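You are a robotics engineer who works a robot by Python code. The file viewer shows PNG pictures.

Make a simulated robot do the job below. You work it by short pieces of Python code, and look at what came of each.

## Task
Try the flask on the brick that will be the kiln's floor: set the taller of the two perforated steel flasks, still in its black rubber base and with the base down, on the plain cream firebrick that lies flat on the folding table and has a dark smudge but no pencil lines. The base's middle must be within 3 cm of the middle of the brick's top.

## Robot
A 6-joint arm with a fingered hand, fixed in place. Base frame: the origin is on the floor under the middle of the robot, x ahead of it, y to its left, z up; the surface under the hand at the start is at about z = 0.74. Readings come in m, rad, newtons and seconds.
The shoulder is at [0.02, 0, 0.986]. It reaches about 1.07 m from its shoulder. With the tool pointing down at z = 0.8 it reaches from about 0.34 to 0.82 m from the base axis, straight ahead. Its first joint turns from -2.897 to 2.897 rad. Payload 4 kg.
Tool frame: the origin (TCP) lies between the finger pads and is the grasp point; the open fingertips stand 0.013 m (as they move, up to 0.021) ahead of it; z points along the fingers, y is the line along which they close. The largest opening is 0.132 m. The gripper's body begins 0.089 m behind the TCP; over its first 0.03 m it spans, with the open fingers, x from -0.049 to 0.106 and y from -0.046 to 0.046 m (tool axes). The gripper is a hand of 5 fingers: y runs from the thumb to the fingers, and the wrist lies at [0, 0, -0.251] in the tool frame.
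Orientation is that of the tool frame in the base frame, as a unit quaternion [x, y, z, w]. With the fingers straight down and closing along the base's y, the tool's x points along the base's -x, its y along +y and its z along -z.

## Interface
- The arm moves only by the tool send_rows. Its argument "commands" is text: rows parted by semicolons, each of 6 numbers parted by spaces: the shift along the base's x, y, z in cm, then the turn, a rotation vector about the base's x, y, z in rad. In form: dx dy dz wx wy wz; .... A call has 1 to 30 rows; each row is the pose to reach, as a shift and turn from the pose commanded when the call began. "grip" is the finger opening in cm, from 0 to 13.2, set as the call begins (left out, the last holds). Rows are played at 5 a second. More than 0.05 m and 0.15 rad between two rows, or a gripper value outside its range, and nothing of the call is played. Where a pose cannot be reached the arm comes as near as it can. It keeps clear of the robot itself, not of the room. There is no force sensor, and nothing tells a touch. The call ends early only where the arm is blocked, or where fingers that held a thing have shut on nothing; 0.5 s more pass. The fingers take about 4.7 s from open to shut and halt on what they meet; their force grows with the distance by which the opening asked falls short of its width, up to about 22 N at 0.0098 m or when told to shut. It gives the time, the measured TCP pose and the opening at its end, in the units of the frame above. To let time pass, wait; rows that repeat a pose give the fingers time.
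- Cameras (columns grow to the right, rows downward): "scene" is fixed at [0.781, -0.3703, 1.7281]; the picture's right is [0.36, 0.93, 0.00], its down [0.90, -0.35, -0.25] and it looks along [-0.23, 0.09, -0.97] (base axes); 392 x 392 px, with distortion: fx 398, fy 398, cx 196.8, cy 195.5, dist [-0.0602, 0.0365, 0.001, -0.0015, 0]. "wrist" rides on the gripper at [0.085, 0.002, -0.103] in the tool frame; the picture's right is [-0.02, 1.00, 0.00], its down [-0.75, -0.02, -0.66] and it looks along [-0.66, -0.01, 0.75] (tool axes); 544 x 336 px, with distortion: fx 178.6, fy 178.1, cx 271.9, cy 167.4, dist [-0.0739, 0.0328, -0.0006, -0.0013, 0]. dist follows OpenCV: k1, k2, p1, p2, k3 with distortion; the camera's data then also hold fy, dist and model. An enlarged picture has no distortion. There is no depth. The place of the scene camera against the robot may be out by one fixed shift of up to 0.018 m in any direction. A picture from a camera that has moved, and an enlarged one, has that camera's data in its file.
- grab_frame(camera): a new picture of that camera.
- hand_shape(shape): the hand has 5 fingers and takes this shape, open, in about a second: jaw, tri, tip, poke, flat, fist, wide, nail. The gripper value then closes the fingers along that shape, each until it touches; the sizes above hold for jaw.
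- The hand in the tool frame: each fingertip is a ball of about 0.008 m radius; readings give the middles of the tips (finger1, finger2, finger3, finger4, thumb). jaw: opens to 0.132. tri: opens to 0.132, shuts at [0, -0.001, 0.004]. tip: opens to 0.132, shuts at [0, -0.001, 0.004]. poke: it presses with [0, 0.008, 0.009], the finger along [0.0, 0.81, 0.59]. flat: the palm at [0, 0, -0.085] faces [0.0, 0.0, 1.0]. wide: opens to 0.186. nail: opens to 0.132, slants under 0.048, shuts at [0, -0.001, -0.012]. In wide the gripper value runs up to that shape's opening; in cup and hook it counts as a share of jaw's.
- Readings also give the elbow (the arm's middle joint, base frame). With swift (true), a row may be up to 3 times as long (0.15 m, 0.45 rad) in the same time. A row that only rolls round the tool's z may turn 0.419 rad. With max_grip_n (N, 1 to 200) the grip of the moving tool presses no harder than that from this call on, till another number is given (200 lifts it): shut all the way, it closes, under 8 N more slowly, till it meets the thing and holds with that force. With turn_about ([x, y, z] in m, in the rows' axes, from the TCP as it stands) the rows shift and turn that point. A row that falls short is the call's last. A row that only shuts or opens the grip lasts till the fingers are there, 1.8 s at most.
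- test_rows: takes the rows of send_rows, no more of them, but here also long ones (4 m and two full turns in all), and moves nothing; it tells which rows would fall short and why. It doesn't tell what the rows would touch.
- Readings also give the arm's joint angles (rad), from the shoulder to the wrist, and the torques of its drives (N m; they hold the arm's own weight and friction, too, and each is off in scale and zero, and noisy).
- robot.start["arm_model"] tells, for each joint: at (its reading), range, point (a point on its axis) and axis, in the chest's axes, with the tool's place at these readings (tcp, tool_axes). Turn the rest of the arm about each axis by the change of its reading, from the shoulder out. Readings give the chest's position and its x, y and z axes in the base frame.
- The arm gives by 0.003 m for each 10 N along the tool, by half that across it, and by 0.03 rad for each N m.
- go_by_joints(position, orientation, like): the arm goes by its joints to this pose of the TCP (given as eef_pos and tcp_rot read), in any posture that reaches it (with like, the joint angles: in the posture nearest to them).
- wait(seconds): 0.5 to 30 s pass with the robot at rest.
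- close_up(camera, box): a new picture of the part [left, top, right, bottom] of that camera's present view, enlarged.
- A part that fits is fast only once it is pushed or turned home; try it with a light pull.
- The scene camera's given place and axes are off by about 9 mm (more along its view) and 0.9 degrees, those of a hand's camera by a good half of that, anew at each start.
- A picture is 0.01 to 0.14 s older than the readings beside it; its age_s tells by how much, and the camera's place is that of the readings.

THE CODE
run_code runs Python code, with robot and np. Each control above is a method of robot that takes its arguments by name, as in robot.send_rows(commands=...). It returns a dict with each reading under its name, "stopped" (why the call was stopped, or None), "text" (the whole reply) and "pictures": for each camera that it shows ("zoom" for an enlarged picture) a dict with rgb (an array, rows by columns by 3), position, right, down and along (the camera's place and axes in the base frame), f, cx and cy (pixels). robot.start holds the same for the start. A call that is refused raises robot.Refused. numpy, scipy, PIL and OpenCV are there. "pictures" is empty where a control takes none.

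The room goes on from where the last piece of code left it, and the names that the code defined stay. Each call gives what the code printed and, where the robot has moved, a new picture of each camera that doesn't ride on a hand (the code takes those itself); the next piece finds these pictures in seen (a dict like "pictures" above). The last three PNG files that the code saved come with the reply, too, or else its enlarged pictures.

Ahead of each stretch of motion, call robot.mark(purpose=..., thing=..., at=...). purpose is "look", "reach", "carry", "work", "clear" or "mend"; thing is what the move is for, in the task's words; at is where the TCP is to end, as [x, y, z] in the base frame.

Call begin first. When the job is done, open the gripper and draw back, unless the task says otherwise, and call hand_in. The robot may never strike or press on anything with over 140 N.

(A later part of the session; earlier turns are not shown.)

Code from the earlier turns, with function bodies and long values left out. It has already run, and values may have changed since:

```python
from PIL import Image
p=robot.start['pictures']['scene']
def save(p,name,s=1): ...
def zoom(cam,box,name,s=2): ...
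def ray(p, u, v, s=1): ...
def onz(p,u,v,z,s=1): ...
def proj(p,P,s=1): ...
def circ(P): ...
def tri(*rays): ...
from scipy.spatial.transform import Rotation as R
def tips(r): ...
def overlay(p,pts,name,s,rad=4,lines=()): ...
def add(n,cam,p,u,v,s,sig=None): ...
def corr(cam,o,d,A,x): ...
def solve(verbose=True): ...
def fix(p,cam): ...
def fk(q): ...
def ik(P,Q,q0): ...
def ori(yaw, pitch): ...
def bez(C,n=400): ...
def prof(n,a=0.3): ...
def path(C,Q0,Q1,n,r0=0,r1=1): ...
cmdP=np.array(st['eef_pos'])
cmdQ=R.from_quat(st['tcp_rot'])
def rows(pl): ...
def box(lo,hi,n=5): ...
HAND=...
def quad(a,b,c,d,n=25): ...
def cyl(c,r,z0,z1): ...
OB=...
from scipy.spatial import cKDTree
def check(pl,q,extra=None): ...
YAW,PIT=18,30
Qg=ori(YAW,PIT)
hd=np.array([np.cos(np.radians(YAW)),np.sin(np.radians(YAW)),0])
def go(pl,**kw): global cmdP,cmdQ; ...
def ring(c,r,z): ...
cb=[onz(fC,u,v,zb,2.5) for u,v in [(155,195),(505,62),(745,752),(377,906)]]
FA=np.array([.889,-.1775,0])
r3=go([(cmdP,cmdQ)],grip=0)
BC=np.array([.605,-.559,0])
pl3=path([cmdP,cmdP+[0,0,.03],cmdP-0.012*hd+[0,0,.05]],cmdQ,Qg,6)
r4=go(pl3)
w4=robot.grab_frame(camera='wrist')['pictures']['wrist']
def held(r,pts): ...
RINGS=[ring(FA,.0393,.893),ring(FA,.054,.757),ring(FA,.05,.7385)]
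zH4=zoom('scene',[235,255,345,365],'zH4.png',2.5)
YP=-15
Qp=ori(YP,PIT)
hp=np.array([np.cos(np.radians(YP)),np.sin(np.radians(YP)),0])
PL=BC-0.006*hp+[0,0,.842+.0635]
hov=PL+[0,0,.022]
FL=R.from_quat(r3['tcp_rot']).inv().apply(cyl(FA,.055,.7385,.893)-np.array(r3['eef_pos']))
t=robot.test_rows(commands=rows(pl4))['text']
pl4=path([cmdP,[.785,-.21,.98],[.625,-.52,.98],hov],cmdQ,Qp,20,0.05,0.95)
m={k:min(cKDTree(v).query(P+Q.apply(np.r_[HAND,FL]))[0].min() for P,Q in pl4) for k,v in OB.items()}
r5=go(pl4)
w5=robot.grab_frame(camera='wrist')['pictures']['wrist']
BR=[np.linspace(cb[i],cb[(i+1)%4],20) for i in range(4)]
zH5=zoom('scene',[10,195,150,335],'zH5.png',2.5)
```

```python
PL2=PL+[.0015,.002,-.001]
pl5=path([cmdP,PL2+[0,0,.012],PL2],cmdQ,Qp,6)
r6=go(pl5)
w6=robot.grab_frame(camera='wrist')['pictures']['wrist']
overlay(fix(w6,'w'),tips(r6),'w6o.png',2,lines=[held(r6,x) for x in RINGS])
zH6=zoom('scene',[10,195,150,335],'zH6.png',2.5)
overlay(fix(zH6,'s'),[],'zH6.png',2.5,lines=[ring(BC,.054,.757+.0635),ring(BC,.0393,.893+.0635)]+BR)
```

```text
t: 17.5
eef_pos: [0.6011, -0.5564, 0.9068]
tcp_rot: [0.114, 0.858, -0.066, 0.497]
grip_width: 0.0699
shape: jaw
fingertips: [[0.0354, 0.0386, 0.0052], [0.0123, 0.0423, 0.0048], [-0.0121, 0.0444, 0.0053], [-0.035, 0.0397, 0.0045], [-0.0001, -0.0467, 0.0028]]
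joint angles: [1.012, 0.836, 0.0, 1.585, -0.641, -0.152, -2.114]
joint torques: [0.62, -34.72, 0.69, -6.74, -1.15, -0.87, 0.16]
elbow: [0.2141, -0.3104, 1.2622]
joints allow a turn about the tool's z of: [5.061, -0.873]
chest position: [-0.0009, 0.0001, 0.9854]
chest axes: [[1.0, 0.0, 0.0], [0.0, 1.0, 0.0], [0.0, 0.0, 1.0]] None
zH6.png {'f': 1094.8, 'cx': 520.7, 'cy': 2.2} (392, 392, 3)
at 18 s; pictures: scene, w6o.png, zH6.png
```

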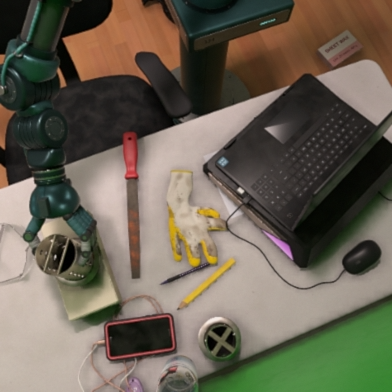

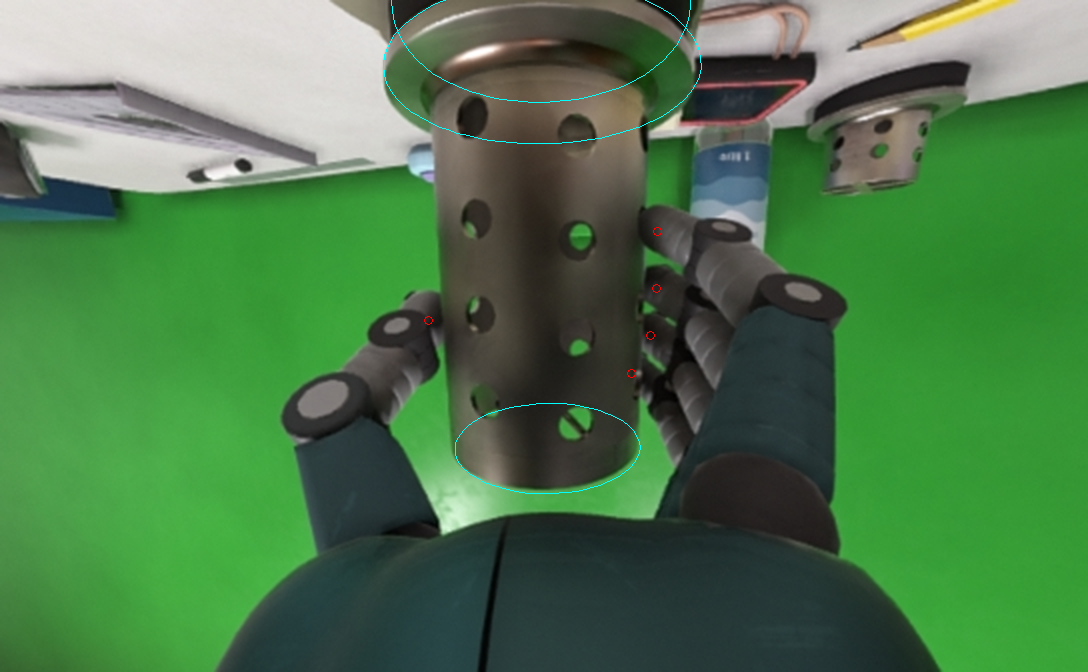

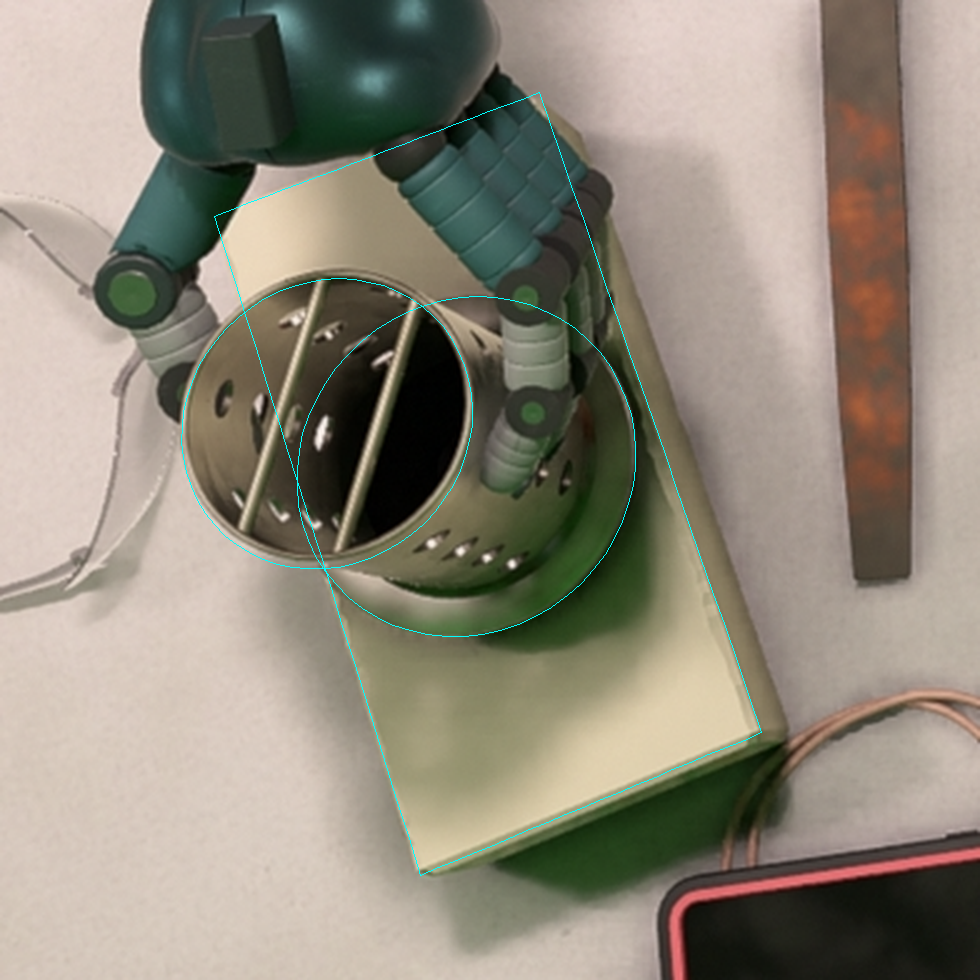

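```python
END=cmdP-0.135*hp+[0,0,.045]
robot.mark(purpose='clear',thing='the taller flask on the firebrick',at=[float(x) for x in END])
r7=go([(cmdP,cmdQ)],grip=12.5)
assert r7['grip_width']>0.11
pl6=path([cmdP,(cmdP+END)/2,END],cmdQ,Qp,8)
r8=go(pl6)
w8=robot.grab_frame(camera='wrist')['pictures']['wrist']
Image.fromarray(np.asarray(w8['rgb']).astype(np.uint8)).rotate(180).resize((1088,672),Image.LANCZOS).save('w8.png')
zH8=zoom('scene',[10,195,150,335],'zH8.png',2.5)
overlay(fix(zH8,'s'),[],'zH8.png',2.5,lines=[ring(BC,.054,.757+.0635),ring(BC,.0393,.893+.0635)]+BR)
s8=robot.grab_frame(camera='scene')['pictures']['scene']
Image.fromarray(np.hstack([p['rgb'],s8['rgb']]).astype(np.uint8)).resize((1568,784),Image.LANCZOS).save('cmp.png')
```

```text
t: 19.5
eef_pos: [0.6003, -0.5553, 0.9035]
tcp_rot: [0.114, 0.858, -0.066, 0.497]
grip_width: 0.1255
shape: jaw
fingertips: [[0.0348, 0.0707, 0.006], [0.0117, 0.0702, 0.0058], [-0.0123, 0.0713, 0.0055], [-0.0353, 0.0719, 0.0048], [-0.0007, -0.0726, 0.0032]]
joint angles: [1.014, 0.84, 0.0, 1.588, -0.642, -0.157, -2.119]
joint torques: [-0.44, -34.91, 0.57, -7.61, -1.36, -1.03, 0.19]
elbow: [0.213, -0.3098, 1.2565]
joints allow a turn about the tool's z of: [5.061, -0.873]
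chest position: [-0.0009, 0.0001, 0.9854]
chest axes: [[1.0, 0.0, 0.0], [0.0, 1.0, 0.0], [0.0, 0.0, 1.0]] None
t: 21.6
eef_pos: [0.4706, -0.5209, 0.949]
tcp_rot: [0.111, 0.859, -0.064, 0.495]
grip_width: 0.1259
shape: jaw
fingertips: [[0.0348, 0.0707, 0.006], [0.0117, 0.0702, 0.0058], [-0.0123, 0.0713, 0.0055], [-0.0353, 0.0719, 0.0048], [-0.0007, -0.0726, 0.0032]]
joint angles: [1.21, 0.632, 0.0, 1.918, -0.791, -0.14, -2.321]
joint torques: [-0.39, -29.31, 0.56, -6.71, -1.82, -0.85, 0.23]
elbow: [0.1278, -0.2852, 1.3298]
joints allow a turn about the tool's z of: [5.236, -0.698]
chest position: [-0.0009, 0.0001, 0.9854]
chest axes: [[1.0, 0.0, 0.0], [0.0, 1.0, 0.0], [0.0, 0.0, 1.0]] None
zH8.png {'f': 1094.8, 'cx': 520.7, 'cy': 2.2} (392, 392, 3)
at 22 s; pictures: scene, w8.png, zH8.png, cmp.png
```

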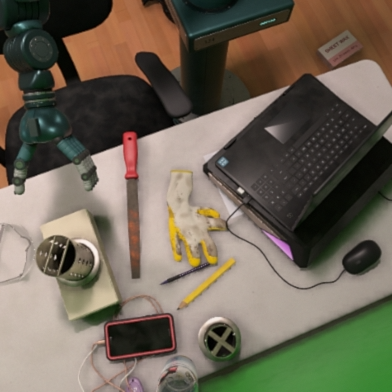

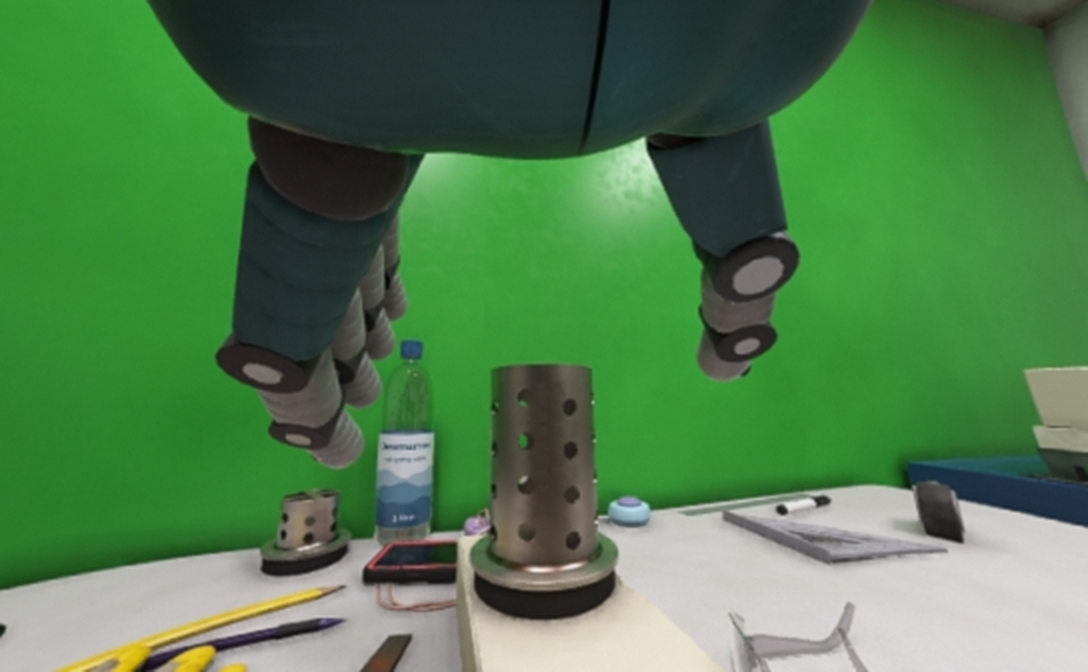

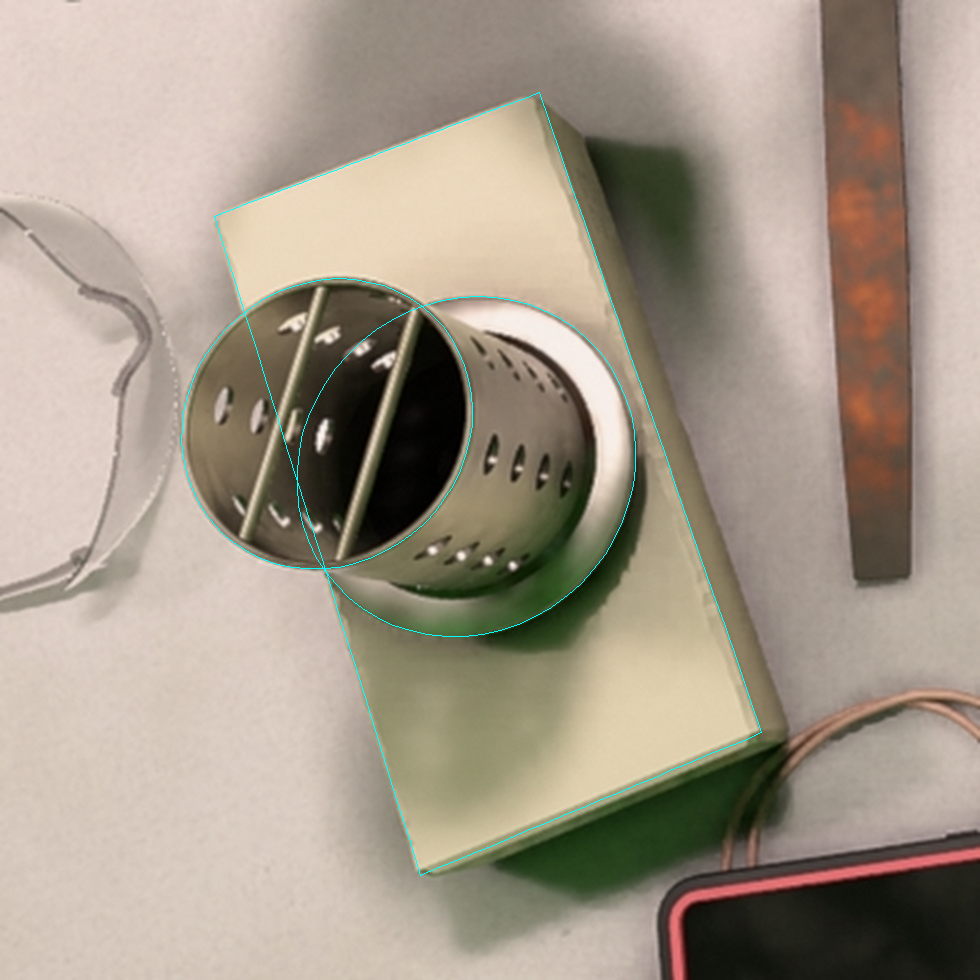

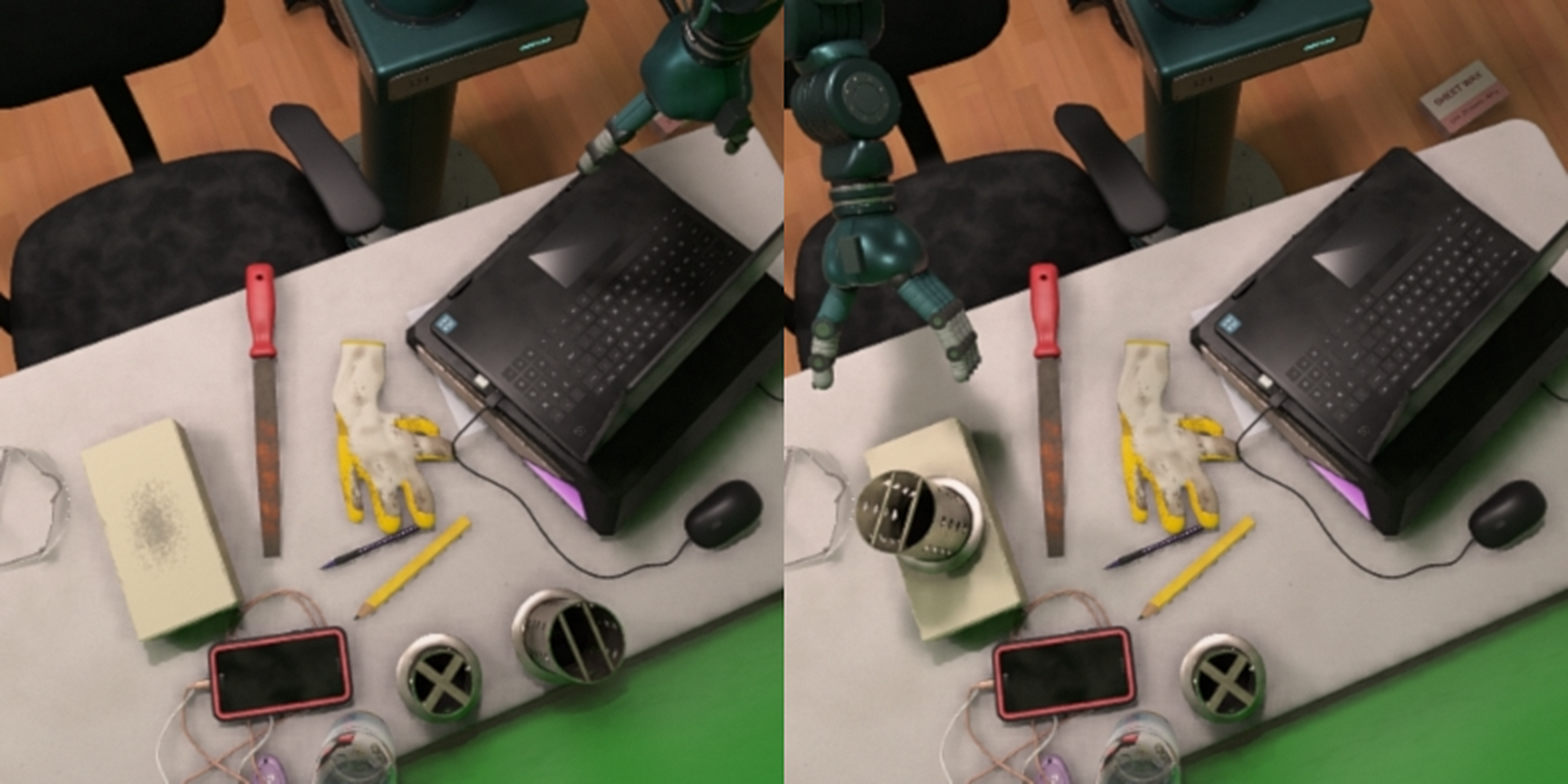

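Request:
hand_in()

```text
Handed in.
```

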